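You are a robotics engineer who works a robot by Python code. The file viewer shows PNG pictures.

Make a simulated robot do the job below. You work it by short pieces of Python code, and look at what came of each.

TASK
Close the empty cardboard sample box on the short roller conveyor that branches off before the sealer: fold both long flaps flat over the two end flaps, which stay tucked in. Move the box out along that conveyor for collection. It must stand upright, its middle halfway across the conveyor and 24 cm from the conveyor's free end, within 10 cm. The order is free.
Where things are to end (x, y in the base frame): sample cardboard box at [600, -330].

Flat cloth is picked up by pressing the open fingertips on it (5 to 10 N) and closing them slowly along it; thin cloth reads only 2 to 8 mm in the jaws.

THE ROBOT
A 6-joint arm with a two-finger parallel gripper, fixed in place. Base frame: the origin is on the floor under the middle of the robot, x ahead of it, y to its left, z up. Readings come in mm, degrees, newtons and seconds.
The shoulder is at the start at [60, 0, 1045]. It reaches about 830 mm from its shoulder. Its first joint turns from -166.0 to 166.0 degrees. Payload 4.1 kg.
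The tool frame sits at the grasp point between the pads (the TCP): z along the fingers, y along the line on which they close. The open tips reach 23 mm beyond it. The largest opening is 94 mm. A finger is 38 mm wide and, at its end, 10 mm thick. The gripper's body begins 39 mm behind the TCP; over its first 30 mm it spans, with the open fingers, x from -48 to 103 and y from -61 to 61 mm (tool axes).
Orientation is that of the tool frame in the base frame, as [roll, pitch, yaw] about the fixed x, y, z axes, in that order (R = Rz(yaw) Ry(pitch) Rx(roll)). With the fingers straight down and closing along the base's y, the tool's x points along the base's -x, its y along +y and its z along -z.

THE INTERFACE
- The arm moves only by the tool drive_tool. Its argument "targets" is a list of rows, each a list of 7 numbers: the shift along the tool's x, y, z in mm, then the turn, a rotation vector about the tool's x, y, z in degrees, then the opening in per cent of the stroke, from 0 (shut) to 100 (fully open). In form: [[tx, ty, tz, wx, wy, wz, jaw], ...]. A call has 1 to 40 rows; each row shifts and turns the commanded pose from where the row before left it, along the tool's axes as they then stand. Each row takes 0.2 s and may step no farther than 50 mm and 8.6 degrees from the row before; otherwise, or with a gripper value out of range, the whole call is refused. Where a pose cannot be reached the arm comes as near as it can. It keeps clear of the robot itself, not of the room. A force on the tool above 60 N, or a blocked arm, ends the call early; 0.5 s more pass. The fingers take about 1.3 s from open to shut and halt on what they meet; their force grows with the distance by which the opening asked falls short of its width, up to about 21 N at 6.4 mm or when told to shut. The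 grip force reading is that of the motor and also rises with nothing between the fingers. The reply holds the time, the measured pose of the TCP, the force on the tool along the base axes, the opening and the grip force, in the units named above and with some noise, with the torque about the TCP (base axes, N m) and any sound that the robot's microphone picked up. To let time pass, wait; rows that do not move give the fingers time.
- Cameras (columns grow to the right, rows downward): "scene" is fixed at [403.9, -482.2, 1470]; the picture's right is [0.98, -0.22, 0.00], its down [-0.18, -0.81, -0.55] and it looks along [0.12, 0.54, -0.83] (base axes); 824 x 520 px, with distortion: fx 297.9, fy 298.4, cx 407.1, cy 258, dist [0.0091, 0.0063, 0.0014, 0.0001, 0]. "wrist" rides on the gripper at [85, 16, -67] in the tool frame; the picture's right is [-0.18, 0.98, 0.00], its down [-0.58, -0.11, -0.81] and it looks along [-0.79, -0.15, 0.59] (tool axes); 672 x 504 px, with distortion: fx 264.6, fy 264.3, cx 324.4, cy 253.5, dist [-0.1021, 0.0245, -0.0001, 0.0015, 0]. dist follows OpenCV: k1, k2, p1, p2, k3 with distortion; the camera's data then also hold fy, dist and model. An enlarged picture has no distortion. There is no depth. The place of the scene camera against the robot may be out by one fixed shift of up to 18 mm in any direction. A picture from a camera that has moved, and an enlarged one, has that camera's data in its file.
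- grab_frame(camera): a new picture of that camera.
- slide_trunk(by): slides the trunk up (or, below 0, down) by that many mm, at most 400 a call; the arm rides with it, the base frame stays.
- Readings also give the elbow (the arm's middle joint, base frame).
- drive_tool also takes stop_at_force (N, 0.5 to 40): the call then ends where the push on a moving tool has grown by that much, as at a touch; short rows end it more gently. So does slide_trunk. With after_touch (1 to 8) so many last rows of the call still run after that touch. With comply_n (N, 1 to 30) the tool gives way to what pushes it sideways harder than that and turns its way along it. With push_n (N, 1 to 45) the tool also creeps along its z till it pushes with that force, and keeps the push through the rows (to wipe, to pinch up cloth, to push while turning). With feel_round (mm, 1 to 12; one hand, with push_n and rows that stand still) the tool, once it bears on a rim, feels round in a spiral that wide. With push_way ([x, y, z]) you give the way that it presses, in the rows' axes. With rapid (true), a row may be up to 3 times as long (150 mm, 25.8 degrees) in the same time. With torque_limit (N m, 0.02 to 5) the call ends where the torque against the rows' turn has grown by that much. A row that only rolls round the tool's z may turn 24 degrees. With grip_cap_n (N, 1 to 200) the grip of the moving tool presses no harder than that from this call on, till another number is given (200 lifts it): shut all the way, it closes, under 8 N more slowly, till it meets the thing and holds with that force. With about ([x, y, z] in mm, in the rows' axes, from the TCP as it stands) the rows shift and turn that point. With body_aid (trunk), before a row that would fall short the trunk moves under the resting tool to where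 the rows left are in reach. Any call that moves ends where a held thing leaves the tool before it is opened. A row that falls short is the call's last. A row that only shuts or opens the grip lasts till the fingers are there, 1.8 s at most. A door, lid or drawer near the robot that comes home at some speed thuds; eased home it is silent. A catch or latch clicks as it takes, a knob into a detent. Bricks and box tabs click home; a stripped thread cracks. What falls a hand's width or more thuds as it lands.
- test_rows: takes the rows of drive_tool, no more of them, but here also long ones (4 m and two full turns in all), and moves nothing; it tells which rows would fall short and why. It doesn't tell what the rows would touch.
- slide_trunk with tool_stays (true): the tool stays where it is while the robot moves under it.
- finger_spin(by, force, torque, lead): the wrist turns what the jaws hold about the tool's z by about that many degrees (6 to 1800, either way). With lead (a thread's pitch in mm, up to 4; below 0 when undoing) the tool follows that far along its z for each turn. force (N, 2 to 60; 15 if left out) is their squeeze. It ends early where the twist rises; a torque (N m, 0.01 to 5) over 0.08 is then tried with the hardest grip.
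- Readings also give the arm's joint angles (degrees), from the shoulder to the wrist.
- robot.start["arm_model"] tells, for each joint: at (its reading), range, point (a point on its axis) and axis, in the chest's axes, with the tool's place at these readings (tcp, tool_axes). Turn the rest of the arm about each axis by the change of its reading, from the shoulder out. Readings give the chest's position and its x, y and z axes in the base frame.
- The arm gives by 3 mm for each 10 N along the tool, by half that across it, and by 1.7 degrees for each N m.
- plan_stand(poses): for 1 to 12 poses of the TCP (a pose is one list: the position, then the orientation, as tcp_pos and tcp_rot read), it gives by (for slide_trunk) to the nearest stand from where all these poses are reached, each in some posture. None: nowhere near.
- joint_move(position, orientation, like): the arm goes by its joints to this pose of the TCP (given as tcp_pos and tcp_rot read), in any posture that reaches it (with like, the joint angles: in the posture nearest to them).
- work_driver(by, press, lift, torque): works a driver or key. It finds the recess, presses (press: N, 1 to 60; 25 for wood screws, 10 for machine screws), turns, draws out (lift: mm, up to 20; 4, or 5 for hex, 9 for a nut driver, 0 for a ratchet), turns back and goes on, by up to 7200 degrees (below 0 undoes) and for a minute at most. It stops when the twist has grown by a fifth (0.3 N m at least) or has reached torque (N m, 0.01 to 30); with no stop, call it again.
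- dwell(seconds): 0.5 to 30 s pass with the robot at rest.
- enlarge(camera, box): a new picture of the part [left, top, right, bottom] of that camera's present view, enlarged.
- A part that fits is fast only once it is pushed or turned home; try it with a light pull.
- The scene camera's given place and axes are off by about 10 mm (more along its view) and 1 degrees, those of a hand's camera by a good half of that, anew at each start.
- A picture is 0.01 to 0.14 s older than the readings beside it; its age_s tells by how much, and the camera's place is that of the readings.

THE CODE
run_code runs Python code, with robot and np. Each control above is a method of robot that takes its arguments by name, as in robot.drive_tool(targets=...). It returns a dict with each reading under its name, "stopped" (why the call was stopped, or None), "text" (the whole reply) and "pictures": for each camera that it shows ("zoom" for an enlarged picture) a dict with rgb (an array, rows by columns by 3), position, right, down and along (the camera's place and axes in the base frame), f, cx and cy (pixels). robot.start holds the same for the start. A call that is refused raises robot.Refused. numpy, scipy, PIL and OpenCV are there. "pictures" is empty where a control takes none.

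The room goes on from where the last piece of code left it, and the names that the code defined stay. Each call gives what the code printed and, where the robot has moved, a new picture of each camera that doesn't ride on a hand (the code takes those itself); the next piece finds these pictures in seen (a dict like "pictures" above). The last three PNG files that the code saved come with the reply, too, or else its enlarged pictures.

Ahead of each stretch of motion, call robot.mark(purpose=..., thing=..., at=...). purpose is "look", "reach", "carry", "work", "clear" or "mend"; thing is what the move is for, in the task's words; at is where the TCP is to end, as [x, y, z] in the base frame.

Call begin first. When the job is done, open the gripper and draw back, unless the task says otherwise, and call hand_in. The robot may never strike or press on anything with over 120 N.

Request:
begin()

```text
The code runs in /workdir/runs/start0.
t: 0.0
tcp_pos: [290.0, 348.7, 1116.7]
tcp_rot: [-179.9, 0.1, -180.0]
ft_force: [0.3, -0.2, 0.1]
wrist_torque: [0.01, 0.0, 0.0]
grip_width: 94.0
grasp_force: 0.1
joint angles: [-56.4, 8.6, 0.0, 96.6, 0.0, 74.7, 56.3]
elbow: [106.5, 70.4, 1348.5]
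trunk travel left (down, up): [-475.0, 115.0]
chest position: [-0.7, -1.3, 1045.6]
chest axes: [[1.0, 0.0, 0.0], [0.0, 1.0, -0.0001], [0.0, 0.0001, 1.0]]
at 0 s; pictures: scene
```

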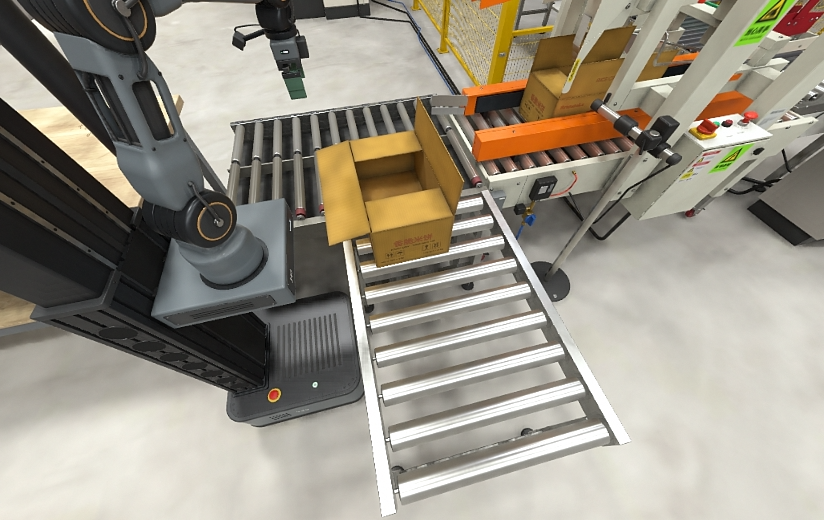

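```python
import numpy as np, cv2
from PIL import Image
print({k:v for k,v in robot.start.items() if k not in('pictures',)})
s=robot.start['pictures']['scene']
print({k:v for k,v in s.items() if k!='rgb'})
z=robot.enlarge(camera='scene',box=[290,80,500,290])
zz=z['pictures']['zoom']; print({k:v for k,v in zz.items() if k!='rgb'}, zz['rgb'].shape)
Image.fromarray(zz['rgb']).save('z1.png')
w=robot.grab_frame(camera='wrist')
ww=w['pictures']['wrist']; print({k:v for k,v in ww.items() if k!='rgb'})
Image.fromarray(ww['rgb']).save('w1.png')
```

```text
{'stopped': None, 'text': 't: 0.0\ntcp_pos: [290.0, 348.7, 1116.7]\ntcp_rot: [-179.9, 0.1, -180.0]\nft_force: [0.3, -0.2, 0.1]\nwrist_torque: [0.01, 0.0, 0.0]\ngrip_width: 94.0\ngrasp_force: 0.1\njoint angles: [-56.4, 8.6, 0.0, 96.6, 0.0, 74.7, 56.3]\nelbow: [106.5, 70.4, 1348.5]\ntrunk travel left (down, up): [-475.0, 115.0]\nchest position: [-0.7, -1.3, 1045.6]\nchest axes: [[1.0, 0.0, 0.0], [0.0, 1.0, -0.0001], [0.0, 0.0001, 1.0]]', 't': 0.0, 'tcp_pos': [290.0, 348.7, 1116.7], 'tcp_rot': [-179.9, 0.1, -180.0], 'ft_force': [0.3, -0.2, 0.1], 'wrist_torque': [0.01, 0.0, 0.0], 'grip_width': 94.0, 'grasp_force': 0.1, 'joint angles': [-56.4, 8.6, 0.0, 96.6, 0.0, 74.7, 56.3], 'elbow': [106.5, 70.4, 1348.5], 'trunk travel left (down, up)': [-475.0, 115.0], 'chest position': [-0.7, -1.3, 1045.6], 'chest axes': [[1.0, 0.0, 0.0], [0.0, 1.0, -0.0001], [0.0, 0.0001, 1.0]], 'arm_model': {'at': [-56.35, 8.63, 0.0, 96.65, 0.0, 74.73, 56.35], 'range': [[-164.0, 164.0], [-84.0, 118.0], [0.0, 0.0], [2.0, 147.0], [-164.0, 164.0], [-115.0, 115.0], [-172.0, 172.0]], 'point': [[60.0, -0.1, -160.8], [60.0, -0.1, 0.1], [67.8, 11.5, 92.7], [105.8, 68.6, 303.3], [168.7, 163.1, 309.8], [291.2, 347.1, 249.5], [291.2, 347.1, 179.5]], 'axis': [[0.0, 0.0001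, -1.0], [-0.8324, 0.5541, 0.0001], [0.0, 0.0, 0.0], [-0.8324, 0.5541, 0.0001], [0.5345, 0.8031, -0.2633], [-0.8325, 0.5541, 0.0], [0.0, 0.0, -1.0]], 'slides': [False, False, False, False, False, False, False], 'tcp': [291.2, 347.1, 72.5], 'tool_axes': [[-1.0, 0.0, 0.0], [0.0, 1.0, 0.0], [0.0, 0.0, -1.0]]}}
{'position': array([ 403.9, -482.2, 1470. ]), 'right': array([ 0.9764, -0.2158,  0.    ]), 'down': array([-0.1801, -0.8148, -0.5511]), 'along': array([ 0.119 ,  0.5381, -0.8344]), 'f': 297.9, 'cx': 407.1, 'cy': 258.0, 'fy': 298.4, 'dist': array([0.0091, 0.0063, 0.0014, 0.0001, 0.    ]), 'model': 'radial', 'age_s': 0.033}
{'position': array([ 403.9, -482.2, 1470. ]), 'right': array([ 0.9764, -0.2158,  0.    ]), 'down': array([-0.1801, -0.8148, -0.5511]), 'along': array([ 0.119 ,  0.5381, -0.8344]), 'f': 736.3, 'cx': 441.8, 'cy': 438.4, 'age_s': 0.033} (517, 824, 3)
{'position': array([ 206.3,  363.4, 1184.1]), 'right': array([1.844e-01, 9.828e-01, 4.000e-04]), 'down': array([ 0.5813, -0.1094,  0.8064]), 'along': array([ 0.7925, -0.1485, -0.5915]), 'f': 264.6, 'cx': 324.4, 'cy': 253.5, 'fy': 264.3, 'dist': array([-1.021e-01,  2.450e-02, -1.000e-04,  1.500e-03,  0.000e+00]), 'model': 'radial', 'age_s': 0.049}
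at 0 s; pictures: z1.png, w1.png
```

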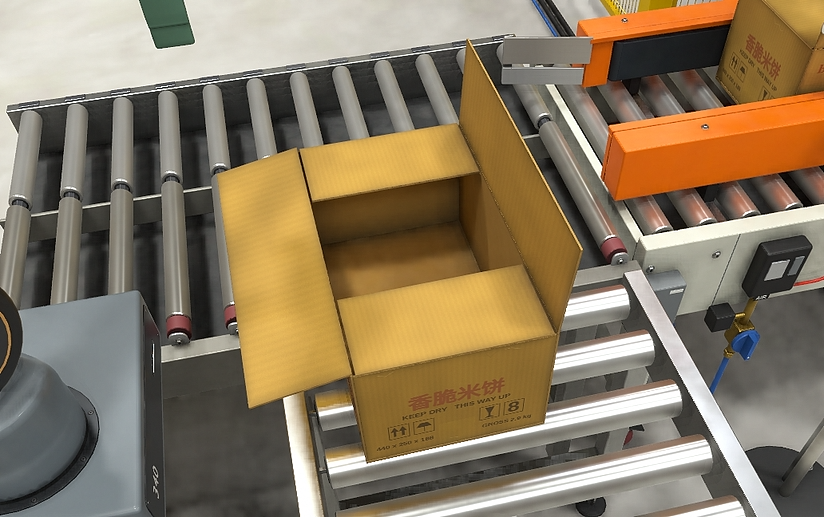

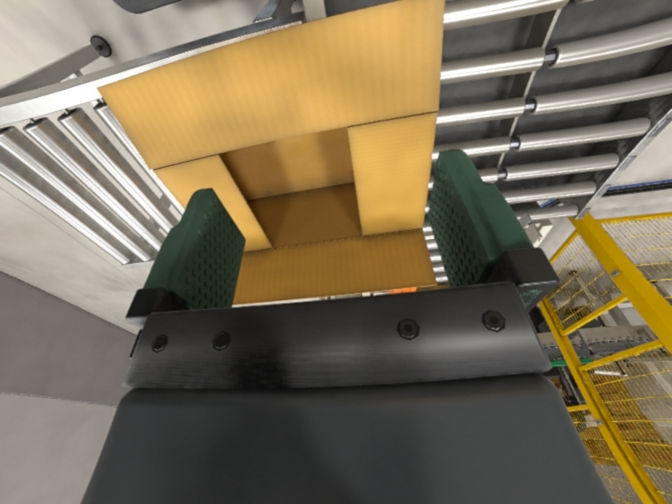

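```python
z=robot.enlarge(camera='scene',box=[305,85,475,275]); Z1=z['pictures']['zoom']
print({k:v for k,v in Z1.items() if k!='rgb'}, Z1['rgb'].shape)
Image.fromarray(Z1['rgb']).save('z1.png')
z=robot.enlarge(camera='wrist',box=[80,0,480,320]); Z2=z['pictures']['zoom']
print({k:v for k,v in Z2.items() if k!='rgb'}, Z2['rgb'].shape)
Image.fromarray(Z2['rgb']).save('z2.png')
z=robot.enlarge(camera='scene',box=[320,170,660,520]); Z3=z['pictures']['zoom']
print({k:v for k,v in Z3.items() if k!='rgb'}, Z3['rgb'].shape)
Image.fromarray(Z3['rgb']).save('z3.png')
W0=ww; S0=s
```

```text
{'position': array([ 403.9, -482.2, 1470. ]), 'right': array([ 0.9764, -0.2158,  0.    ]), 'down': array([-0.1801, -0.8148, -0.5511]), 'along': array([ 0.119 ,  0.5381, -0.8344]), 'f': 813.6, 'cx': 458.4, 'cy': 471.0, 'age_s': 0.033} (517, 824, 3)
{'position': array([ 206.3,  363.4, 1184.1]), 'right': array([1.844e-01, 9.828e-01, 4.000e-04]), 'down': array([ 0.5813, -0.1094,  0.8064]), 'along': array([ 0.7925, -0.1485, -0.5915]), 'f': 374.2, 'cx': 409.1, 'cy': 402.5, 'age_s': 0.049} (506, 672, 3)
{'position': array([ 403.9, -482.2, 1470. ]), 'right': array([ 0.9764, -0.2158,  0.    ]), 'down': array([-0.1801, -0.8148, -0.5511]), 'along': array([ 0.119 ,  0.5381, -0.8344]), 'f': 446.3, 'cx': 289.7, 'cy': 131.4, 'age_s': 0.033} (517, 824, 3)
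at 0 s; pictures: z1.png, z2.png, z3.png
```

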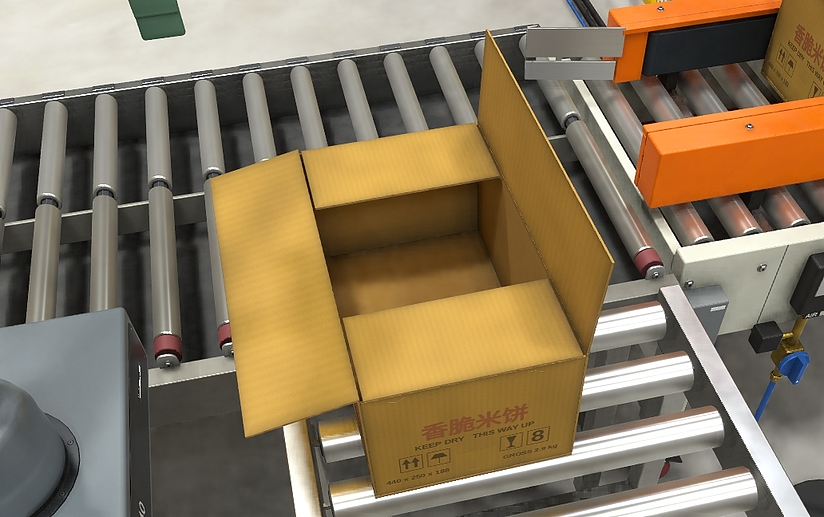

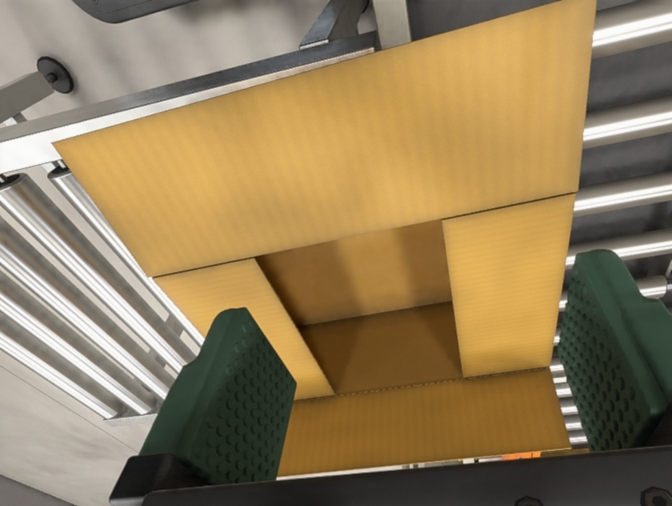

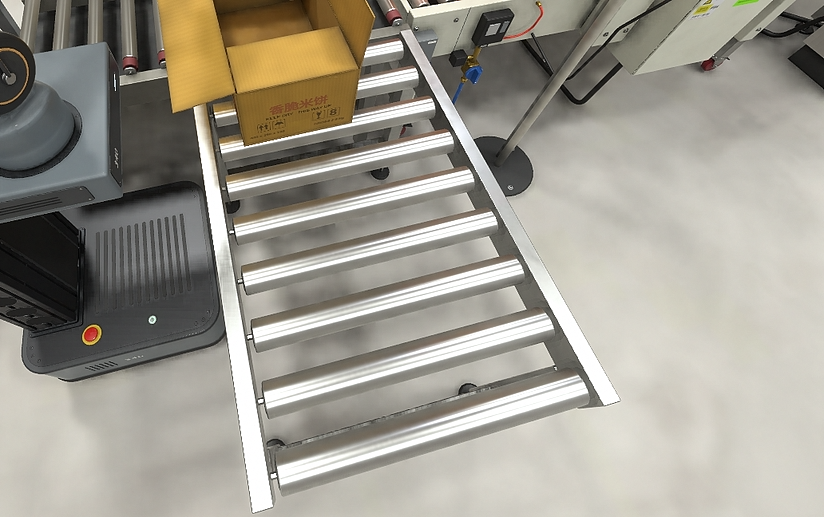

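```python
def ray(P,uv):
    u,v=uv
    if 'dist' in P and P.get('dist') is not None:
        K=np.array([[P['f'],0,P['cx']],[0,P.get('fy',P['f']),P['cy']],[0,0,1]])
        x,y=cv2.undistortPoints(np.array([[[u,v]]],float),K,np.array(P['dist']))[0,0]
    else:
        x,y=(u-P['cx'])/P['f'],(v-P['cy'])/P['f']
    d=x*np.array(P['right'])+y*np.array(P['down'])+np.array(P['along'])
    return np.array(P['position'],float),d/np.linalg.norm(d)
def tri(*obs):
    A=np.zeros((3,3));b=np.zeros(3);rs=[ray(*o) for o in obs]
    for o,d in rs:
        M=np.eye(3)-np.outer(d,d);A+=M;b+=M@o
    p=np.linalg.solve(A,b)
    return p,[float(np.linalg.norm(np.cross(p-o,d))) for o,d in rs]
def onz(P,uv,z):
    o,d=ray(P,uv);return o+d*(z-o[2])/d[2]
def proj(P,p):
    q=np.array(p,float)-P['position'];x,y,z=q@P['right'],q@P['down'],q@P['along']
    if 'dist' in P and P.get('dist') is not None:
        K=np.array([[P['f'],0,P['cx']],[0,P.get('fy',P['f']),P['cy']],[0,0,1]])
        return cv2.projectPoints(np.array([[x,y,z]]),np.zeros(3),np.zeros(3),K,np.array(P['dist']))[0][0,0]
    return np.array([P['cx']+P['f']*x/z,P['cy']+P['f']*y/z])
np.set_printoptions(precision=1,suppress=True)
pts={'Ltip near':((246,437),(53,143)),'Ltip far':((210,179),(597,-3)),'Lh near':((359,401),(152,277)),'Lh far':((300,151),(577,192)),
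'farEF L':((315,209),(442,220)),'farEF R':((499,177),(463,377)),'nearEF L':((342,319),(255,258)),'nearEF R':((548,279),(334,395)),'Rh far':((478,124),(551,367)),'Rtip far':((487,31),(571,449))}
for k,(a,b) in pts.items(): print(k,*tri((Z1,a),(Z2,b)))
for z in (840,860,880,900):
    print(z,[onz(Z1,p,z) for p in[(300,151),(359,401),(478,124),(586,355)]])
```

```text
Ltip near [287.7  32.1 803.2] [10.886088639564443, 10.886088639564461]
Ltip far [278.3 492.6 777.2] [1.174326724492918, 1.1743267244930398]
Lh near [410.1  35.3 824.2] [6.79201541962526, 6.79201541962532]
Lh far [404.7 491.7 803.2] [1.4013199428932013, 1.4013199428931427]
farEF L [407.8 360.5 808.9] [1.2744177689870375, 1.274417768986999]
farEF R [644.3 363.  818.6] [1.9220792144820726, 1.9220792144819225]
nearEF L [410.9 157.1 818.4] [5.010673735897175, 5.01067373589722]
nearEF R [647.6 161.2 826.3] [2.3428204241742603, 2.342820424174008]
Rh far [648.3 490.7 812.7] [4.841979097064552, 4.84197909706461]
Rtip far [655.7 486.5 942.9] [7.312301479998309, 7.312301479998296]
840 [array([403.6, 436.4, 840. ]), array([416.1,  25.8, 840. ]), array([634.4, 443.2, 840. ]), array([652.1,  34.9, 840. ])]
860 [array([403.6, 407.2, 860. ]), array([415.7,   9.7, 860. ]), array([627.1, 413.8, 860. ]), array([644.3,  18.5, 860. ])]
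880 [array([403.7, 378.1, 880. ]), array([415.3,  -6.5, 880. ]), array([619.8, 384.5, 880. ]), array([636.4,   2.1, 880. ])]
900 [array([403.7, 348.9, 900. ]), array([414.9, -22.6, 900. ]), array([612.5, 355.1, 900. ]), array([628.5, -14.3, 900. ])]
at 0 s; pictures: none, as the robot has not moved
```

```python
def zoom(cam,box,name):
    Z=robot.enlarge(camera=cam,box=box)['pictures']['zoom']
    Image.fromarray(Z['rgb']).save(name); print(name,Z['f'],Z['cx'],Z['cy'],Z['rgb'].shape); return Z
Z4=zoom('scene',[325,185,470,275],'z4.png')
Z5=zoom('scene',[305,85,450,175],'z5.png')
Z6=zoom('scene',[225,15,370,105],'z6.png')
```

```text
z4.png 1694.2 466.4 417.7 (517, 824, 3)
z5.png 1695.0 580.1 985.0 (517, 824, 3)
z6.png 1704.5 1034.8 1383.6 (517, 824, 3)
at 0 s; pictures: z4.png, z5.png, z6.png
```

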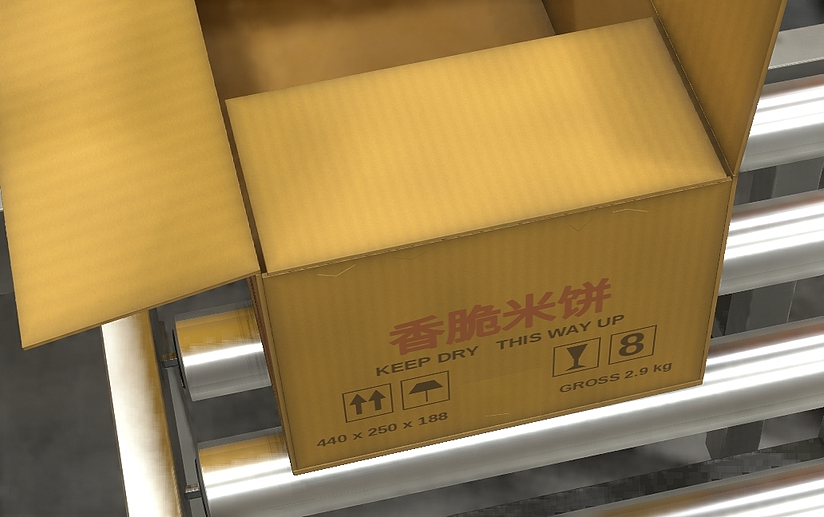

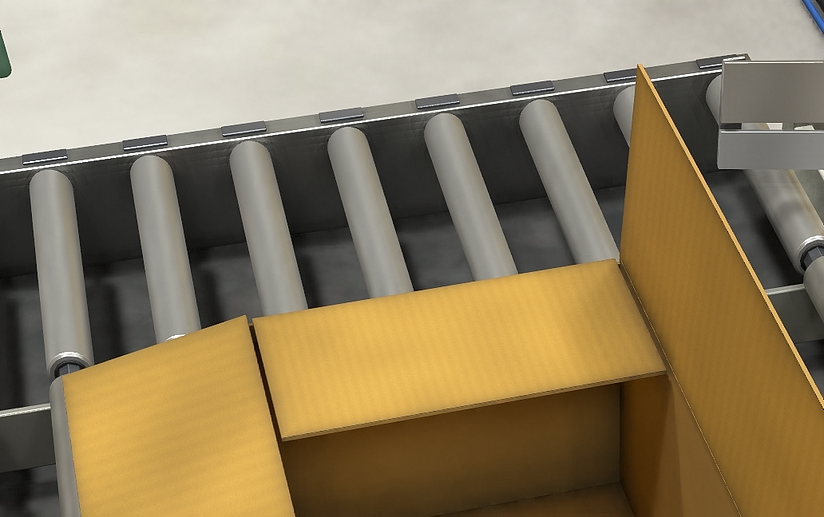

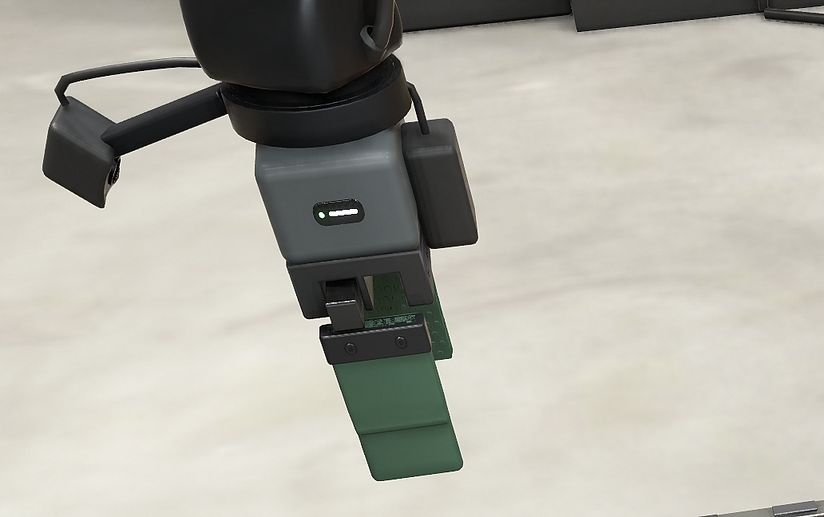

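```python
from scipy.optimize import least_squares
from scipy.spatial.transform import Rotation as Rot
def adj(P,e):
    Q=dict(P);R=Rot.from_rotvec(np.radians(e[3:6])).as_matrix()
    Q['position']=np.array(P['position'])+e[:3]
    for k in('right','down','along'):Q[k]=R@np.array(P[k])
    return Q
def boxpts(b):
    x,y,yaw,zt,L,W,H,F,aL,aR=b
    c,s_=np.cos(np.radians(yaw)),np.sin(np.radians(yaw))
    T=lambda u,v,w:np.array([x+c*u-s_*v,y+s_*u+c*v,zt+w])
    aL,aR=np.radians(aL),np.radians(aR)
    d={}
    for n,v in(('n',-L/2),('f',L/2)):
        d['Lh'+n]=T(-W/2,v,0);d['Rh'+n]=T(W/2,v,0)
        d['Lt'+n]=T(-W/2+F*np.cos(aL),v,F*np.sin(aL));d['Rt'+n]=T(W/2-F*np.cos(aR),v,F*np.sin(aR))
        d['Lb'+n]=T(-W/2,v,-H);d['Rb'+n]=T(W/2,v,-H)
    return d
obs=[(Z4,'Ltn',(22,348)),(Z4,'Lhn',(260,272)),(Z4,'Rhn',(736,176)),(Z4,'Lbn',(294,475)),(Z4,'Rbn',(703,383)),
(Z5,'Ltf',(64,376)),(Z5,'Lhf',(247,317)),(Z5,'Rhf',(620,260)),(Z5,'Rtf',(640,65)),(Z1,'Rtn',(613,262))]
obw=[(Z2,'Ltn',(53,143)),(W0,'Ltf',(445,-3)),(Z2,'Lhn',(152,277)),(Z2,'Lhf',(577,192)),(Z2,'Rhf',(551,367)),(Z2,'Rtf',(571,449))]
obw=[o for o in obw if o[1]!='Ltf']
def res(p):
    b,es,ew=p[:10],p[10:16],p[16:22];d=boxpts(b);r=[]
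    for P,k,uv in obs:r+=list((proj(adj(P,es),d[k])-uv)/P['f']*600)
    for P,k,uv in obw:r+=list((proj(adj(P,ew),d[k])-uv)/P['f']*300)
    r+=list((proj(adj(Z6,es),[290,293,1094])-[418,476])/Z6['f']*300)
    r+=list(es/[10,10,10,.8,.8,.8])+list(ew/[4,4,4,.5,.5,.5])
    r+=[(b[4]-440)/4,(b[5]-250)/4,(b[6]-188)/4]
    return np.array(r)
p0=np.r_[530,260,0,820,440,250,188,125,185,95,np.zeros(12)]
o=least_squares(res,p0);print(o.x[:10],o.x[10:16],o.x[16:],o.cost);print(o.fun)
cov=np.linalg.inv(o.jac.T@o.jac);print(np.sqrt(np.diag(cov)))
ES=o.x[10:16];B0=o.x[:10]
for k,v in boxpts(B0).items():print(k,v)
zb=B0[3]-B0[6]
for n,uv in dict(nearL_out=(252,513),nearL_in=(272,507),nearR_out=(620,401),nearR_in=(604,405),farR_in=(400,31),farR_out=(412,29),midL=(196,110),midL2=(207,107)).items():
    print(n,onz(adj(Z3,ES),uv,zb),onz(adj(Z3,ES),uv,zb+15))
```

```text
[519.5 269.9   1.6 834.3 439.6 246.  184.2 123.7 189.   94.6] [-11.2 -10.9   8.6   1.1   0.5  -0.3] [-0.6  1.9 -0.5  0.  -0.4  0.6] 10.220568745602161
[-0.6 -0.2  0.3  0.1 -0.1 -0.4  1.  -0.4 -1.2  0.7 -0.9  0.4  0.3  0.6
  1.  -0.8  0.1 -0.3  0.1  0.4  0.5  0.3 -0.6 -0.1  0.1 -0.7 -0.6  1.1
  0.5 -0.4 -0.4 -0.  -1.1 -1.1  0.9  1.4  0.7 -0.4 -0.2  0.5 -0.1  0.1
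 -0.9  1.2 -0.1 -1.  -0.9]
[3.  4.6 0.4 3.9 3.  2.  2.5 1.2 0.8 0.8 5.9 6.2 4.7 0.2 0.3 0.4 2.7 3.7
 2.8 0.4 0.3 0.4]
Lhn [402.8  46.7 834.3]
Rhn [648.7  53.7 834.3]
Ltn [280.7  43.3 814.9]
Rtn [658.5  54.  957.6]
Lbn [402.8  46.7 650.1]
Rbn [648.7  53.7 650.1]
Lhf [390.3 486.2 834.3]
Rhf [636.2 493.2 834.3]
Ltf [268.2 482.7 814.9]
Rtf [646.1 493.4 957.6]
Lbf [390.3 486.2 650.1]
Rbf [636.2 493.2 650.1]
nearL_out [ 309.8 -565.7  650.1] [ 311.3 -564.4  665.1]
nearL_in [ 338.9 -565.5  650.1] [ 339.9 -564.2  665.1]
nearR_out [ 900.6 -560.4  650.1] [ 891.4 -559.1  665.1]
nearR_in [ 872.9 -559.6  650.1] [ 864.2 -558.4  665.1]
farR_in [863.  309.6 650.1] [854.5 295.1 665.1]
farR_out [896.5 309.3 650.1] [887.4 294.8 665.1]
midL [307.9 172.2 650.1] [309.5 160.1 665.1]
midL2 [334.  175.  650.1] [335.1 162.9 665.1]
at 0 s; pictures: none, as the robot has not moved
```

```python
from scipy.interpolate import PchipInterpolator, CubicSpline
from scipy.spatial.transform import Slerp
def Rrpy(r): return Rot.from_euler('xyz',r,degrees=True)
def Rtool(th,yaw=0,side=0):
    # th>0: fingers lean toward (yawed) +x
    return Rot.from_euler('z',yaw,degrees=True)*Rot.from_euler('x',side,degrees=True)*Rot.from_euler('y',-th,degrees=True)*Rrpy([180,0,180])
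CMD=[np.array(robot.start['tcp_pos']),Rrpy(robot.start['tcp_rot'])]
def rows_of(poses,jaw,start=None):
    p,R=start or CMD;rows=[]
    for i,(q,Q) in enumerate(poses):
        j=jaw[i] if hasattr(jaw,'__len__') else jaw
        rows.append([*map(float,R.inv().apply(q-p)),*map(float,np.degrees((R.inv()*Q).as_rotvec())),float(j)]);p,R=q,Q
    return rows
def resample(P,Rs,v=40,w=7,ease=(True,True),vs=None):
    # dense path -> poses at 0.2 s steps; v mm/row (may vary along the path), w deg/row
    P=np.array(P);d=np.linalg.norm(np.diff(P,axis=0),axis=1);a=np.degrees((Rs[:-1].inv()*Rs[1:]).magnitude())
    vv=v if vs is None else np.array(vs)[1:]
    t=np.r_[0,np.cumsum(np.maximum(np.maximum(d/vv,a/w),1e-6))];T=t[-1]
    ra=min(2.,T) if ease[0] else 0; rb=min(3.,T) if ease[1] else 0
    n=int(np.ceil(T+ra/2+rb/2));tt=np.linspace(0,n,n*50+1)
    sp=np.minimum(1,np.minimum(tt/ra if ra else 1,(n-tt)/rb if rb else 1))*np.ones_like(tt)
    s=np.r_[0,np.cumsum((sp[1:]+sp[:-1])/2)];s=np.clip(s/s[-1]*T,0,T)[50::50]
    Q=Slerp(t,Rs)(s)
    return [(np.array([np.interp(x,t,P[:,k]) for k in range(3)]),Q[i]) for i,x in enumerate(s)]
def spline(way,n=200):
    # way: rows [x,y,z,th,yaw,side]
    way=np.array(way,float);u=np.r_[0,np.cumsum(np.sqrt(np.linalg.norm(np.diff(way[:,:3],axis=0),axis=1)+1))]
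    uu=np.linspace(0,u[-1],n);X=PchipInterpolator(u,way)(uu)
    return X[:,:3],Rot.concatenate([Rtool(*x[3:]) for x in X])
def show(r):
    print({k:r[k] for k in('t','stopped','tcp_pos','tcp_rot','ft_force','wrist_torque','grip_width','joint angles') if k in r})
def go(poses,jaw=100,**kw):
    global CMD
    r=robot.drive_tool(targets=rows_of(poses,jaw),**kw);show(r)
    if r['stopped'] or kw.get('push_n') or kw.get('comply_n'): print(r['text']);CMD=[np.array(r['tcp_pos']),Rrpy(r['tcp_rot'])]
    else: CMD=[poses[-1][0].copy(),poses[-1][1]]
    return r
def test(poses,jaw=100,start=None):
    print(robot.test_rows(targets=rows_of(poses,jaw,start))['text'])
def flap_pose(B,side,phi,th,s=25,gap=0,v=0):
    # side +1: outer (+x) flap, -1: near flap.  Rolling contact: edge on the finger's side, then the tip's corner on the face
    x,y,yaw,zt,L,W,H,F=B[:8];f=np.radians(phi);t=np.radians(th)
    h=np.array([side*W/2,0]);d=np.array([-side*np.cos(f),np.sin(f)]);n=np.array([side*np.sin(f),np.cos(f)])
    tz=np.array([np.sin(t),-np.cos(t)]);tx=np.array([-np.cos(t),-np.sin(t)])
    if tz@n>0: c=h+F*d-side*19*tx-(23-s)*tz
    else:
        c=h+(F-s)*d-side*19*tx-23*tz
        low=min(((c+k*19*tx+23*tz)-h)@n for k in(-1,1))
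        c=c-low*n
    c=c+gap*n
    cy,sy=np.cos(np.radians(yaw)),np.sin(np.radians(yaw))
    return np.array([x+cy*c[0]-sy*v,y+sy*c[0]+cy*v,zt+c[1]])
yawB=B0[2]
pc=flap_pose(B0,1,94.6,18);print(pc)
wayA=[[*CMD[0],0,0,0],[520,305,1075,10,1,0],[665,276,1020,18,yawB,0],[692,275,985,18,yawB,0]]
PA=resample(*spline(wayA),v=45);print(len(PA))
phis=np.linspace(104,0,53);ths=np.interp(phis,[0,70,104],[3,18,18])
PB=resample([PA[-1][0]]+[flap_pose(B0,1,f,t) for f,t in zip(phis,ths)],Rot.concatenate([PA[-1][1]]+[Rtool(t,yawB) for t in ths]),v=15)
print(len(PB),[p for p,_ in PB])
test(PA+PB)
SA=adj(S0,ES)
for uv in[(283,199),(296,288),(153,315),(176,215)]:print(onz(SA,uv,870))
print([flap_pose(B0,-1,f,t) for f,t in[(200,55),(189,55),(160,55),(140,50),(90,35),(45,18),(0,0)]])
```

```text
[671.  274.2 961.5]
13
18 [array([691.9, 275. , 981.5]), array([691.5, 274.9, 970.9]), array([689.5, 274.8, 958.6]), array([675.6, 274.4, 961.1]), array([661.5, 274. , 961.9]), array([647.4, 273.6, 961.1]), array([633.5, 273.2, 958.8]), array([619.9, 272.8, 954.8]), array([607.3, 272.4, 948.4]), array([595.9, 272.1, 940.1]), array([585.8, 271.8, 930.2]), array([577.3, 271.6, 918.9]), array([570.6, 271.4, 906.5]), array([565.7, 271.3, 893.2]), array([562.6, 271.2, 879.4]), array([561.5, 271.1, 867.7]), array([561.5, 271.1, 860.6]), array([561.6, 271.1, 858.2])]
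every row is in reach
[174.5 198.6 870. ]
[ 206.7 -107.5  870. ]
[ -99.9 -103.2  870. ]
[-113.   203.6  870. ]
[array([271.2, 262.9, 775.3]), array([265.2, 262.7, 798.2]), array([271.2, 262.9, 859.9]), array([291.2, 263.5, 897.9]), array([367.8, 265.6, 940.9]), array([441.2, 267.7, 920.1]), array([476.2, 268.7, 857.3])]
at 0 s; pictures: scene
```

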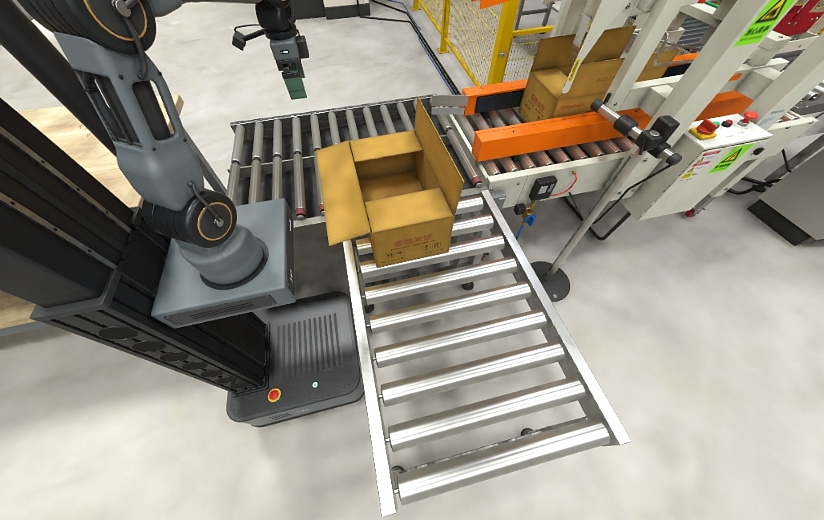

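```python
robot.mark(purpose='reach',thing='outer long flap of the sample box',at=[692,275,985])
r=go(PA)
W1=robot.grab_frame(camera='wrist')['pictures']['wrist'];Image.fromarray(W1['rgb']).save('w1.png')
Z7=zoom('scene',[340,40,520,220],'z7.png')
```

```text
{'t': 3.1, 'stopped': None, 'tcp_pos': [692.0, 273.4, 984.5], 'tcp_rot': [-180.0, 17.8, -178.5], 'ft_force': [0.1, 0.0, -0.6], 'wrist_torque': [-0.01, 0.0, -0.01], 'grip_width': 94.0, 'joint angles': [-25.2, 66.8, 0.0, 26.2, -7.4, 70.9, 25.1]}
z7.png 861.7 345.9 627.2 (517, 824, 3)
at 3 s; pictures: scene, w1.png, z7.png
```

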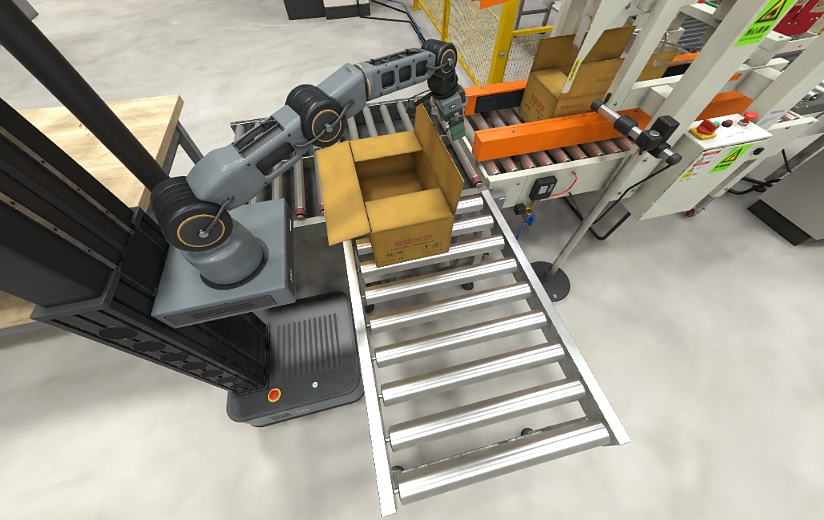

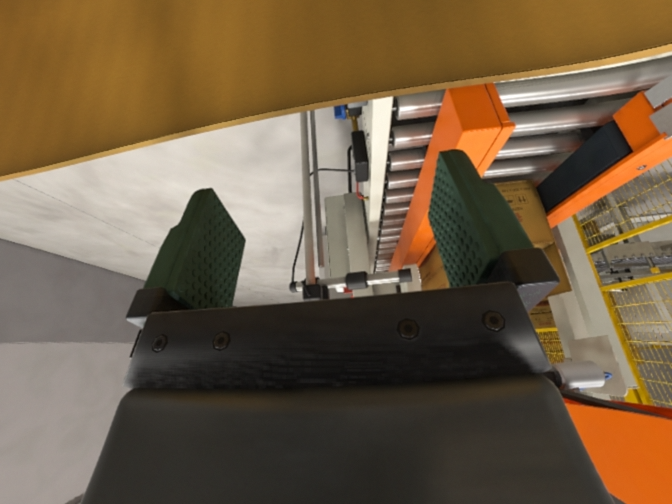

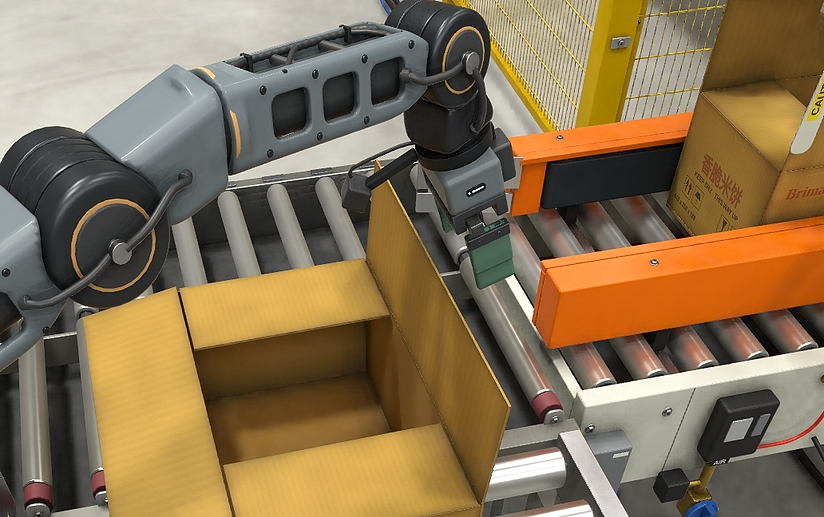

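```python
im=W1['rgb'].astype(int);yel=(im[...,0]-im[...,2]>50)&(im[...,1]>70)
edge=[]
for u in(20,100,200,280,420,540,600):
    col=yel[:,u];v=np.argmin(col[5:])+5;edge.append((u,v-0.5))
print(edge)
T1=(np.array(r['tcp_pos']),Rrpy(r['tcp_rot']))
tip1=T1[0]+T1[1].apply([0,-55.5,23]);print(proj(adj(Z7,ES),tip1))
def res2(p):
    r_=list(res(p));d=boxpts(p[:10]);Wc=dict(W1)
    # wrist errors are fixed in the tool frame
    Rd=T1[1]*Rrpy(robot.start['tcp_rot']).inv();e=np.r_[Rd.apply(p[16:19]),Rd.apply(p[19:22])]
    Wc=adj(W1,e);a,b=d['Rtn']+[1.5,0,0],d['Rtf']+[1.5,0,0]
    for uv in edge:
        o_,dd=ray(Wc,uv);n=np.cross(dd,b-a);n/=np.linalg.norm(n);r_.append((a-o_)@n/2.5)
    r_+=list((proj(adj(Z7,p[10:16]),tip1)-[496,281])/Z7['f']*400)
    return np.array(r_)
print(res2(o.x)[-9:])
o2=least_squares(res2,o.x);print(o2.x[:10],o2.x[10:16],o2.x[16:],o2.cost);print(o2.fun)
print(np.sqrt(np.diag(np.linalg.inv(o2.jac.T@o2.jac))))
```

```text
[(20, np.float64(177.5)), (100, np.float64(157.5)), (200, np.float64(125.5)), (280, np.float64(106.5)), (420, np.float64(83.5)), (540, np.float64(75.5)), (600, np.float64(66.5))]
[496.8 286.3]
[1.4 1.6 2.5 2.6 2.5 1.7 1.6 0.4 2.4]
[518.6 267.8   1.3 832.6 439.4 245.2 183.8 123.2 188.5  94.7] [-14.1 -11.6   6.1   1.1   0.7  -0.7] [ 2.4  0.9 -0.3  0.1  0.   0.3] 13.459370533643362
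[-0.5 -0.3  0.3  0.3 -0.3 -0.4  1.4 -0.3 -1.   0.6 -0.6  0.2  0.5  0.8
  0.9 -0.9 -0.1 -0.3 -0.3  0.5  0.6  0.3 -0.8 -0.5 -0.1 -1.  -0.6  1.4
  0.7 -0.4 -0.8 -0.8 -1.4 -1.2  0.6  1.4  0.9 -0.8  0.6  0.2 -0.1  0.2
  0.   0.6 -0.2 -1.2 -1.1 -0.3 -0.2  0.7  0.9  0.8 -0.1 -0.1  0.5  0.5]
[1.9 4.  0.3 3.6 2.6 1.7 2.4 1.  0.7 0.7 5.6 4.2 3.7 0.2 0.2 0.3 1.8 3.5
 2.6 0.3 0.3 0.3]
at 3 s; pictures: none, as the robot has not moved
```

```python
B=o2.x[:10].copy();ES=o2.x[10:16];EW=o2.x[16:22];yawB=B[2]
thR=lambda f:np.interp(f,[0,70,104],[3,18,18])
phis=np.linspace(101,45,40)
PB=resample([CMD[0]]+[flap_pose(B,1,f,thR(f)) for f in phis],Rot.concatenate([CMD[1]]+[Rtool(thR(f),yawB) for f in phis]),v=16)
robot.mark(purpose='work',thing='outer long flap of the sample box',at=[float(x) for x in flap_pose(B,1,0,3)])
r=go(PB)
def overlay(Z,B,name):
    im=Z['rgb'].copy();P=adj(Z,ES)
    for k,v in boxpts(B).items():
        u=proj(P,v);cv2.circle(im,(int(round(u[0])),int(round(u[1]))),3,(255,0,0),1)
    Image.fromarray(im).save(name)
Z=zoom('scene',[305,85,475,275],'z.png');overlay(Z,np.r_[B[:9],45],'z.png')
```

```text
{'t': 5.8, 'stopped': None, 'tcp_pos': [585.3, 269.2, 927.8], 'tcp_rot': [180.0, 12.7, -178.6], 'ft_force': [0.0, 0.6, 0.5], 'wrist_torque': [0.01, 0.01, -0.02], 'grip_width': 94.0, 'joint angles': [-28.8, 45.0, 0.0, 75.3, -7.7, 48.6, 31.9]}
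z.png 813.6 458.4 471.0 (517, 824, 3)
at 6 s; pictures: scene, z.png
```

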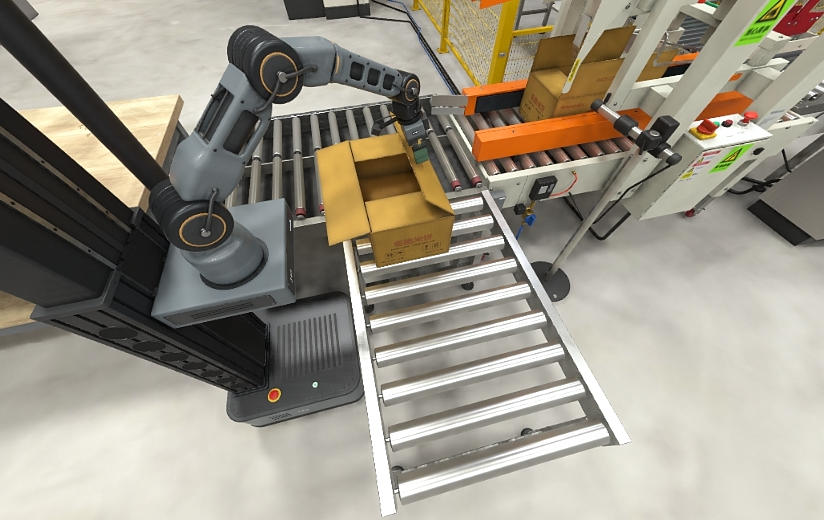

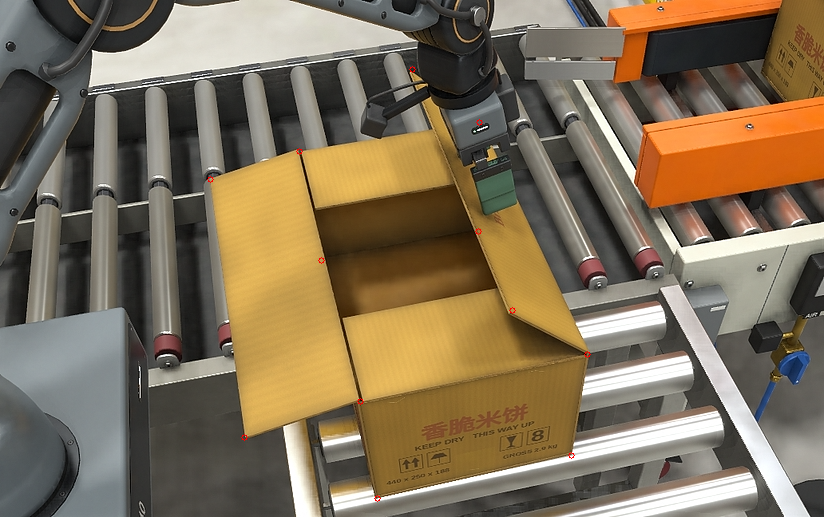

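```python
phis=np.linspace(44,-5,40)
PB=resample([CMD[0]]+[flap_pose(B,1,f,thR(f)) for f in phis],Rot.concatenate([CMD[1]]+[Rtool(thR(f),yawB) for f in phis]),v=5,ease=(False,True))
print(len(PB),PB[-1][0])
r=go(PB,stop_at_force=4)
Z=zoom('scene',[305,85,475,275],'z.png');overlay(Z,np.r_[B[:9],0],'z.png')
W2=robot.grab_frame(camera='wrist')['pictures']['wrist'];Image.fromarray(W2['rgb']).save('w1.png')
```

```text
19 [561.1 268.7 849.3]
{'t': 9.7, 'stopped': "stopped in row 17: the force on the tool changed by as much as was asked; the commanded pose now lies on the row's line, as far along as the tool got", 'tcp_pos': [560.5, 269.3, 861.9], 'tcp_rot': [-179.9, 3.1, -178.7], 'ft_force': [0.6, 0.8, 1.9], 'wrist_torque': [0.07, 0.02, 0.01], 'grip_width': 93.9, 'joint angles': [-28.6, 51.7, 0.0, 74.7, -1.9, 50.9, 28.5]}
t: 9.7
tcp_pos: [560.5, 269.3, 861.9]
tcp_rot: [-179.9, 3.1, -178.7]
ft_force: [0.6, 0.8, 1.9]
wrist_torque: [0.07, 0.02, 0.01]
grip_width: 93.9
grasp_force: 0.0
joint angles: [-28.6, 51.7, 0.0, 74.7, -1.9, 50.9, 28.5]
elbow: [292.0, 128.4, 1208.0]
joints allow a turn about the tool's z of: [140.0, -200.0]
trunk travel left (down, up): [-475.0, 115.0]
chest position: [-0.7, -1.4, 1045.5]
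chest axes: [[1.0, 0.0, 0.0], [0.0, 1.0, -0.0001], [0.0, 0.0001, 1.0]]
heard: thud
stopped in row 17: the force on the tool changed by as much as was asked; the commanded pose now lies on the row's line, as far along as the tool got
z.png 813.6 458.4 471.0 (517, 824, 3)
at 10 s; pictures: scene, z.png, w1.png
```

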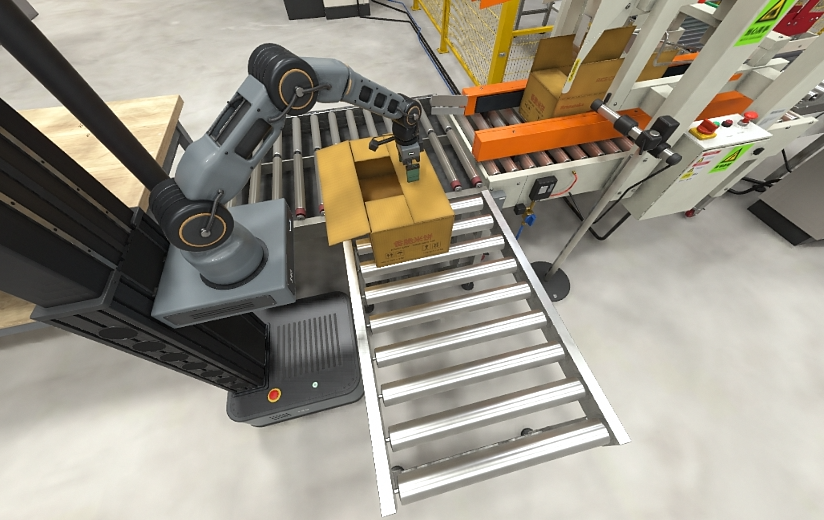

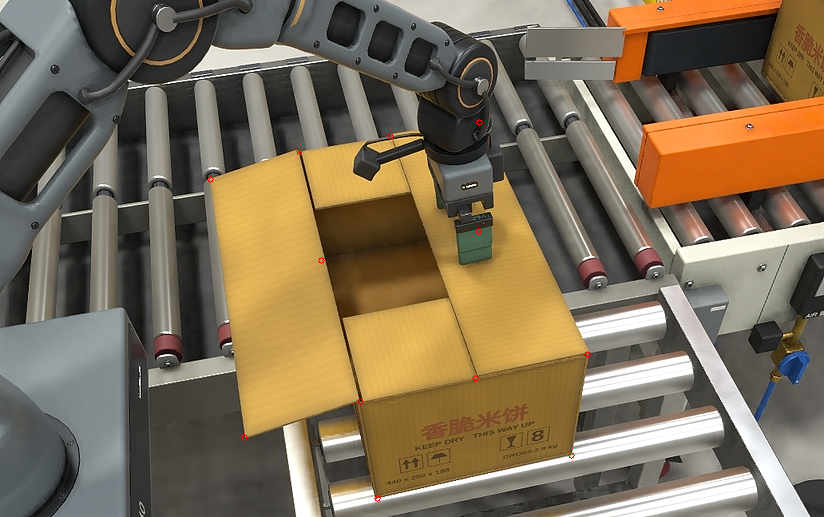

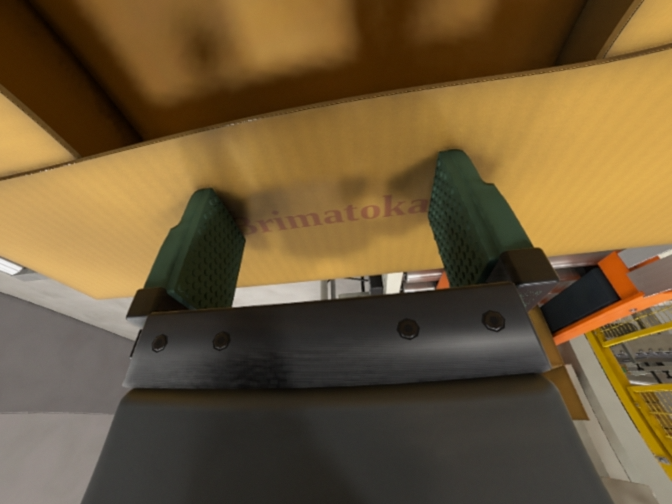

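```python
SA=adj(S0,ES)
for z in(884,920):print(z,[onz(SA,uv,z) for uv in[(283,199),(294,288),(153,315),(233,262)]])
bd=np.array([(x,23) for x in np.linspace(-19,19,77)]+[(k*19,z) for k in(-1,1) for z in np.linspace(-39,23,125)])
def left_pose(B,phi,th,rc,gap,v):
    x,y,yaw,zt,L,W,H,F=B[:8];f=np.radians(phi);t=np.radians(th)
    h=np.array([-W/2,0]);d=np.array([np.cos(f),np.sin(f)]);n=np.array([-np.sin(f),np.cos(f)])
    tz=np.array([np.sin(t),-np.cos(t)]);tx=np.array([-np.cos(t),-np.sin(t)])
    c=h+rc*d+19*tx-23*tz
    q=c+bd[:,:1]*tx+bd[:,1:]*tz-h;m=q@d<=F
    c=c+(gap-(q[m]@n).min())*n
    cy,sy=np.cos(np.radians(yaw)),np.sin(np.radians(yaw))
    return np.array([x+cy*c[0]-sy*v,y+sy*c[0]+cy*v,zt+c[1]])
thL=PchipInterpolator([0,10,40,90,150,200],[0,0,12,35,55,55])
rcL=PchipInterpolator([0,10,70,140,200],[140,139,100,98,104])
vL=PchipInterpolator([0,60,140,200],[12,12,25,25])
def Lp(f): return left_pose(B,f,thL(f),rcL(f),4,vL(f))
for f in(198,188,170,150,130,110,90,70,50,30,15,8,0):print(f,Lp(f),thL(f))
p_in=np.array([234,287,788.])
wayC=[[*CMD[0],3,yawB,0],[545,270,900,6,yawB,0],[430,278,935,26,yawB,0],[290,285,905,47,yawB,0],[236,287,835,55,yawB,0],[*p_in,55,yawB,0]]
PC=resample(*spline(wayC),v=42,w=6)
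phis=np.linspace(192,8,93)
dense=[p_in,np.array([250,287,783.]),np.array([263,287,784.])]+[Lp(f) for f in phis]
PD=resample(dense,Rot.concatenate([Rtool(55,yawB)]*3+[Rtool(thL(f),yawB) for f in phis]),v=18)
print(len(PC),len(PD));test(PC+PD[:40-len(PC)])
print(robot.plan_stand(poses=[[*PD[-1][0].tolist(),*PD[-1][1].as_euler('xyz',degrees=True).tolist()],[600,-318,861,180,0,180]])['text'])
```

```text
884 [array([179.2, 181.6, 884. ]), array([ 204.6, -115.8,  884. ]), array([ -90.4, -110.4,  884. ]), array([ 62.6,  -8.1, 884. ])]
920 [array([192. , 140.5, 920. ]), array([ 215.9, -138.8,  920. ]), array([ -61.2, -133.7,  920. ]), array([ 82.5, -37.6, 920. ])]
198 [276.3 287.4 770. ] 55.0
188 [267.9 287.2 792.8] 55.0
170 [265.  287.1 833. ] 55.0
150 [277.6 287.4 873.9] 55.0
130 [299.6 287.4 904.5] 51.54118806626483
110 [328.6 284.4 927.2] 43.63793168808522
90 [363.  280.4 939.5] 35.0
70 [399.  277.7 940.2] 26.149356257506465
50 [438.7 278.  936. ] 16.49328019595198
30 [483.9 279.  918.6] 6.9980732177263985
15 [509.4 279.6 891.2] 0.5934489402697496
8 [514.5 279.7 876.6] 0.0
0 [516.8 279.8 859.6] 0.0
14 26
would fall short: row 12, 13 (row 12: joint 6 at its end (1 is at the shoulder); short by 24.0 mm and 1.0 degrees; another posture of the arm reaches the last pose; with body_aid the robot looks for a place from which the rows are in reach)
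by: None
at 10 s; pictures: scene
```

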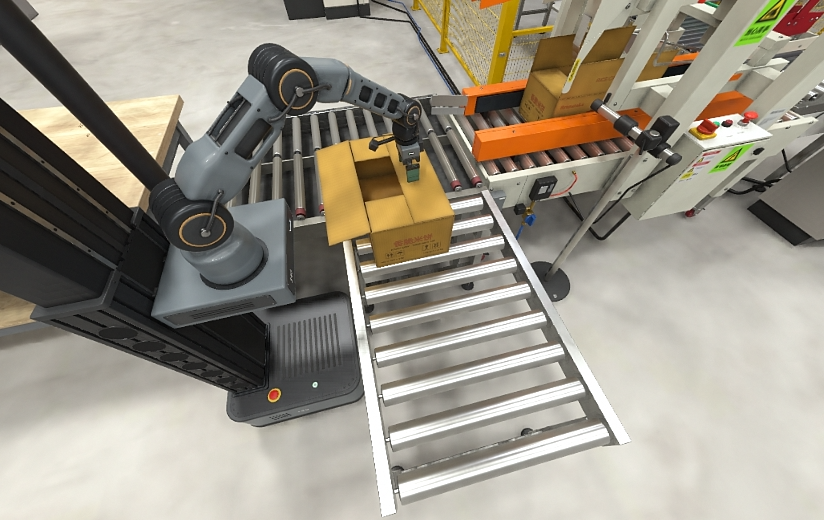

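```python
AM=robot.start['arm_model'];CH=np.array([-0.7,-1.3,1045.6]);IDX=[0,1,3,4,5,6]
def fk(q,allp=False):
    R=Rot.identity();t=np.zeros(3);pts=[]
    for i in IDX:
        a=np.array(AM['axis'][i]);p=np.array(AM['point'][i]);Ri=Rot.from_rotvec(a/np.linalg.norm(a)*np.radians(q[i]-AM['at'][i]))
        pts.append(R.apply(p)+t+CH)
        t=R.apply(p-Ri.apply(p))+t;R=R*Ri
    P=R.apply(AM['tcp'])+t+CH;Q=R*Rot.from_matrix(np.array(AM['tool_axes']).T)
    return (P,Q,pts) if allp else (P,Q)
def ik(p,R,q0):
    def f(x):
        q=np.zeros(7);q[IDX]=x;P,Q=fk(q);return np.r_[P-p,300*(Q.inv()*R).as_rotvec()]
    s=least_squares(f,np.array(q0)[IDX],method='lm');q=np.zeros(7);q[IDX]=s.x;return q,np.linalg.norm(s.fun)
def chain(poses,q0,step=1):
    q=q0
    for i,(p,R) in enumerate(poses):
        q,e=ik(p,R,q)
        if i%step==0 or i==len(poses)-1:print(i,p,q[IDX],round(e,1))
    return q
qn=np.array(r['joint angles']);print(fk(qn)[0])
q=chain(PC,qn);q=chain(PD,q,2)
chain([(np.array([518+82*t,280-598*t,861]),Rtool(0,yawB)) for t in np.linspace(0,1,7)],q)
```

```text
[560.6 266.7 863.3]
0 [559.4 269.3 872. ] [-28.9  50.8  74.8  -1.9  51.6  28.8] 0.0
1 [545.8 270.  899.1] [-30.1  44.9  80.6  -3.7  49.4  31.1] 0.0
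2 [513.9 272.1 917.7] [-33.1  36.6  92.4  -9.2  41.5  38.2] 0.0
3 [480.7 274.6 928. ] [-36.7  29.9 102.7 -18.   34.4  49.2] 0.0
4 [446.5 277.  934.1] [-41.1  24.4 111.9 -31.3  29.1  65.5] 0.0
5 [410.4 279.1 934.2] [-46.4  20.3 120.2 -49.9  26.8  87.9] 0.0
6 [372.  281.1 929.1] [-53.   17.9 127.6 -69.1  28.7 112.6] 0.0
7 [332.6 283.1 920.3] [-60.8  17.6 133.6 -82.5  34.6 133. ] 0.0
8 [294.2 284.8 907. ] [-69.4  20.  137.6 -88.8  42.2 148.2] 0.0
9 [262.  286.1 882.5] [-77.2  26.2 138.9 -91.8  49.2 160.8] 0.0
10 [239.5 286.9 848.6] [-82.8  35.  137.7 -93.2  53.8 171. ] 0.0
11 [234.7 287.  815.2] [-83.9  42.4 135.3 -95.8  54.7 177.2] 0.0
12 [234.1 287.  794.8] [-84.   46.7 133.5 -97.4  55.  180.3] 0.0
13 [234. 287. 788.] [-84.   48.2 132.9 -98.   55.1 181.2] 0.0
0 [238.3 287.  786.7] [-83.2  48.4 132.7 -98.8  55.2 181.3] 0.0
2 [269.  287.2 783.8] [ -77.2   49.1  131.4 -104.4   55.1  180.6] 0.0
4 [264.4 287.1 817.3] [ -78.1   42.1  134.6 -100.9   54.3  176. ] 0.0
6 [268.9 287.2 852.6] [-77.2  34.6 136.9 -98.   53.4 169.7] 0.0
8 [284.2 287.6 884.8] [-74.2  27.9 137.7 -96.4  51.7 162.4] 0.0
10 [307.3 286.8 912. ] [-68.3  20.9 136.7 -92.2  44.5 149.9] 0.0
12 [337.  283.4 931.4] [-60.3  16.2 133.1 -80.8  35.  130.2] 0.0
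14 [371.2 279.6 940.6] [-52.3  15.9 127.1 -61.6  28.9 104.3] 0.0
16 [406.8 277.5 939.3] [-45.2  19.6 118.5 -35.9  28.8  73.8] 0.0
18 [442.4 278.1 935.4] [-39.7  25.5 108.2 -17.   35.2  51.4] 0.0
20 [476.  278.8 923.7] [-35.7  32.7  97.6  -7.3  42.7  39.5] 0.0
22 [503.2 279.5 900.7] [-32.7  41.1  87.1  -1.4  50.1  32.3] 0.0
24 [513.8 279.7 879.5] [-31.7  45.6  83.   -0.   51.4  30.5] 0.0
25 [514.5 279.7 876.6] [-31.7  46.   82.8  -0.   51.2  30.4] 0.0
0 [518. 280. 861.] [-31.5  48.2  81.8  -0.   50.   30.3] 0.0
1 [531.7 180.3 861. ] [-21.   43.3  91.2  -0.   45.5  19.8] 0.0
2 [545.3  80.7 861. ] [-9.6 41.4 94.8 -0.  43.8  8.3] 0.0
3 [559. -19. 861.] [ 2.  42.4 92.9 -0.  44.7 -3.3] 0.0
4 [ 572.7 -118.7  861. ] [ 12.9  46.4  85.3  -0.   48.3 -14.1] 0.0
5 [ 586.3 -218.3  861. ] [ 22.4  53.7  71.2  -0.   55.1 -23.6] 0.0
6 [ 600. -318.  861.] [ 30.3  67.1  45.5  -0.   67.4 -31.6] 0.0
at 10 s; pictures: none, as the robot has not moved
```

```python
q0=np.array([-84,48,0,133,-98,55,181.])
for th,yw,sd,y in[(55,1.3,0,287),(48,1.3,0,287),(55,1.3,0,340),(55,12,0,287),(55,20,0,287),(50,15,0,300),(55,1.3,12,287),(55,1.3,-12,287),(55,25,0,300)]:
    q,e=ik(np.array([236,y,785.]),Rtool(th,yw,sd),q0);print(th,yw,sd,y,q[IDX],fk(q,True)[2][4])
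test([(np.array([518,280,900.]),Rtool(0,yawB))]+[(np.array([518+82*t,280-598*t,861]),Rtool(0,yawB)) for t in np.linspace(0,1,7)])
```

```text
55 1.3 0 287 [-83.6  48.8 132.6 -98.6  55.2 181.6] [ 91.  283.7 886.5]
48 1.3 0 287 [-81.   45.3 133.8 -99.5  47.8 178.7] [104.5 284.  903.4]
55 1.3 0 340 [-84.6  50.4 122.8 -91.8  54.5 171.7] [ 91.  336.7 886.5]
55 12 0 287 [ -82.3   48.5  137.1 -113.2   57.1  186.3] [ 94.2 256.9 886.5]
55 20 0 287 [ -80.4   48.6  140.2 -124.4   59.7  188.9] [ 99.8 237.4 886.5]
50 15 0 300 [ -80.2   45.9  136.7 -116.7   51.1  183. ] [105.  264.9 898.8]
55 1.3 12 287 [ -83.    49.   136.  -109.7   57.4  200.2] [ 91.5 262.6 884.3]
55 1.3 -12 287 [-84.2  49.7 128.6 -87.7  55.9 163.4] [ 90.6 304.8 884.3]
55 25 0 300 [ -79.3   48.6  139.9 -129.9   60.2  187.9] [104.6 238.7 886.5]
every row is in reach
at 10 s; pictures: scene
```

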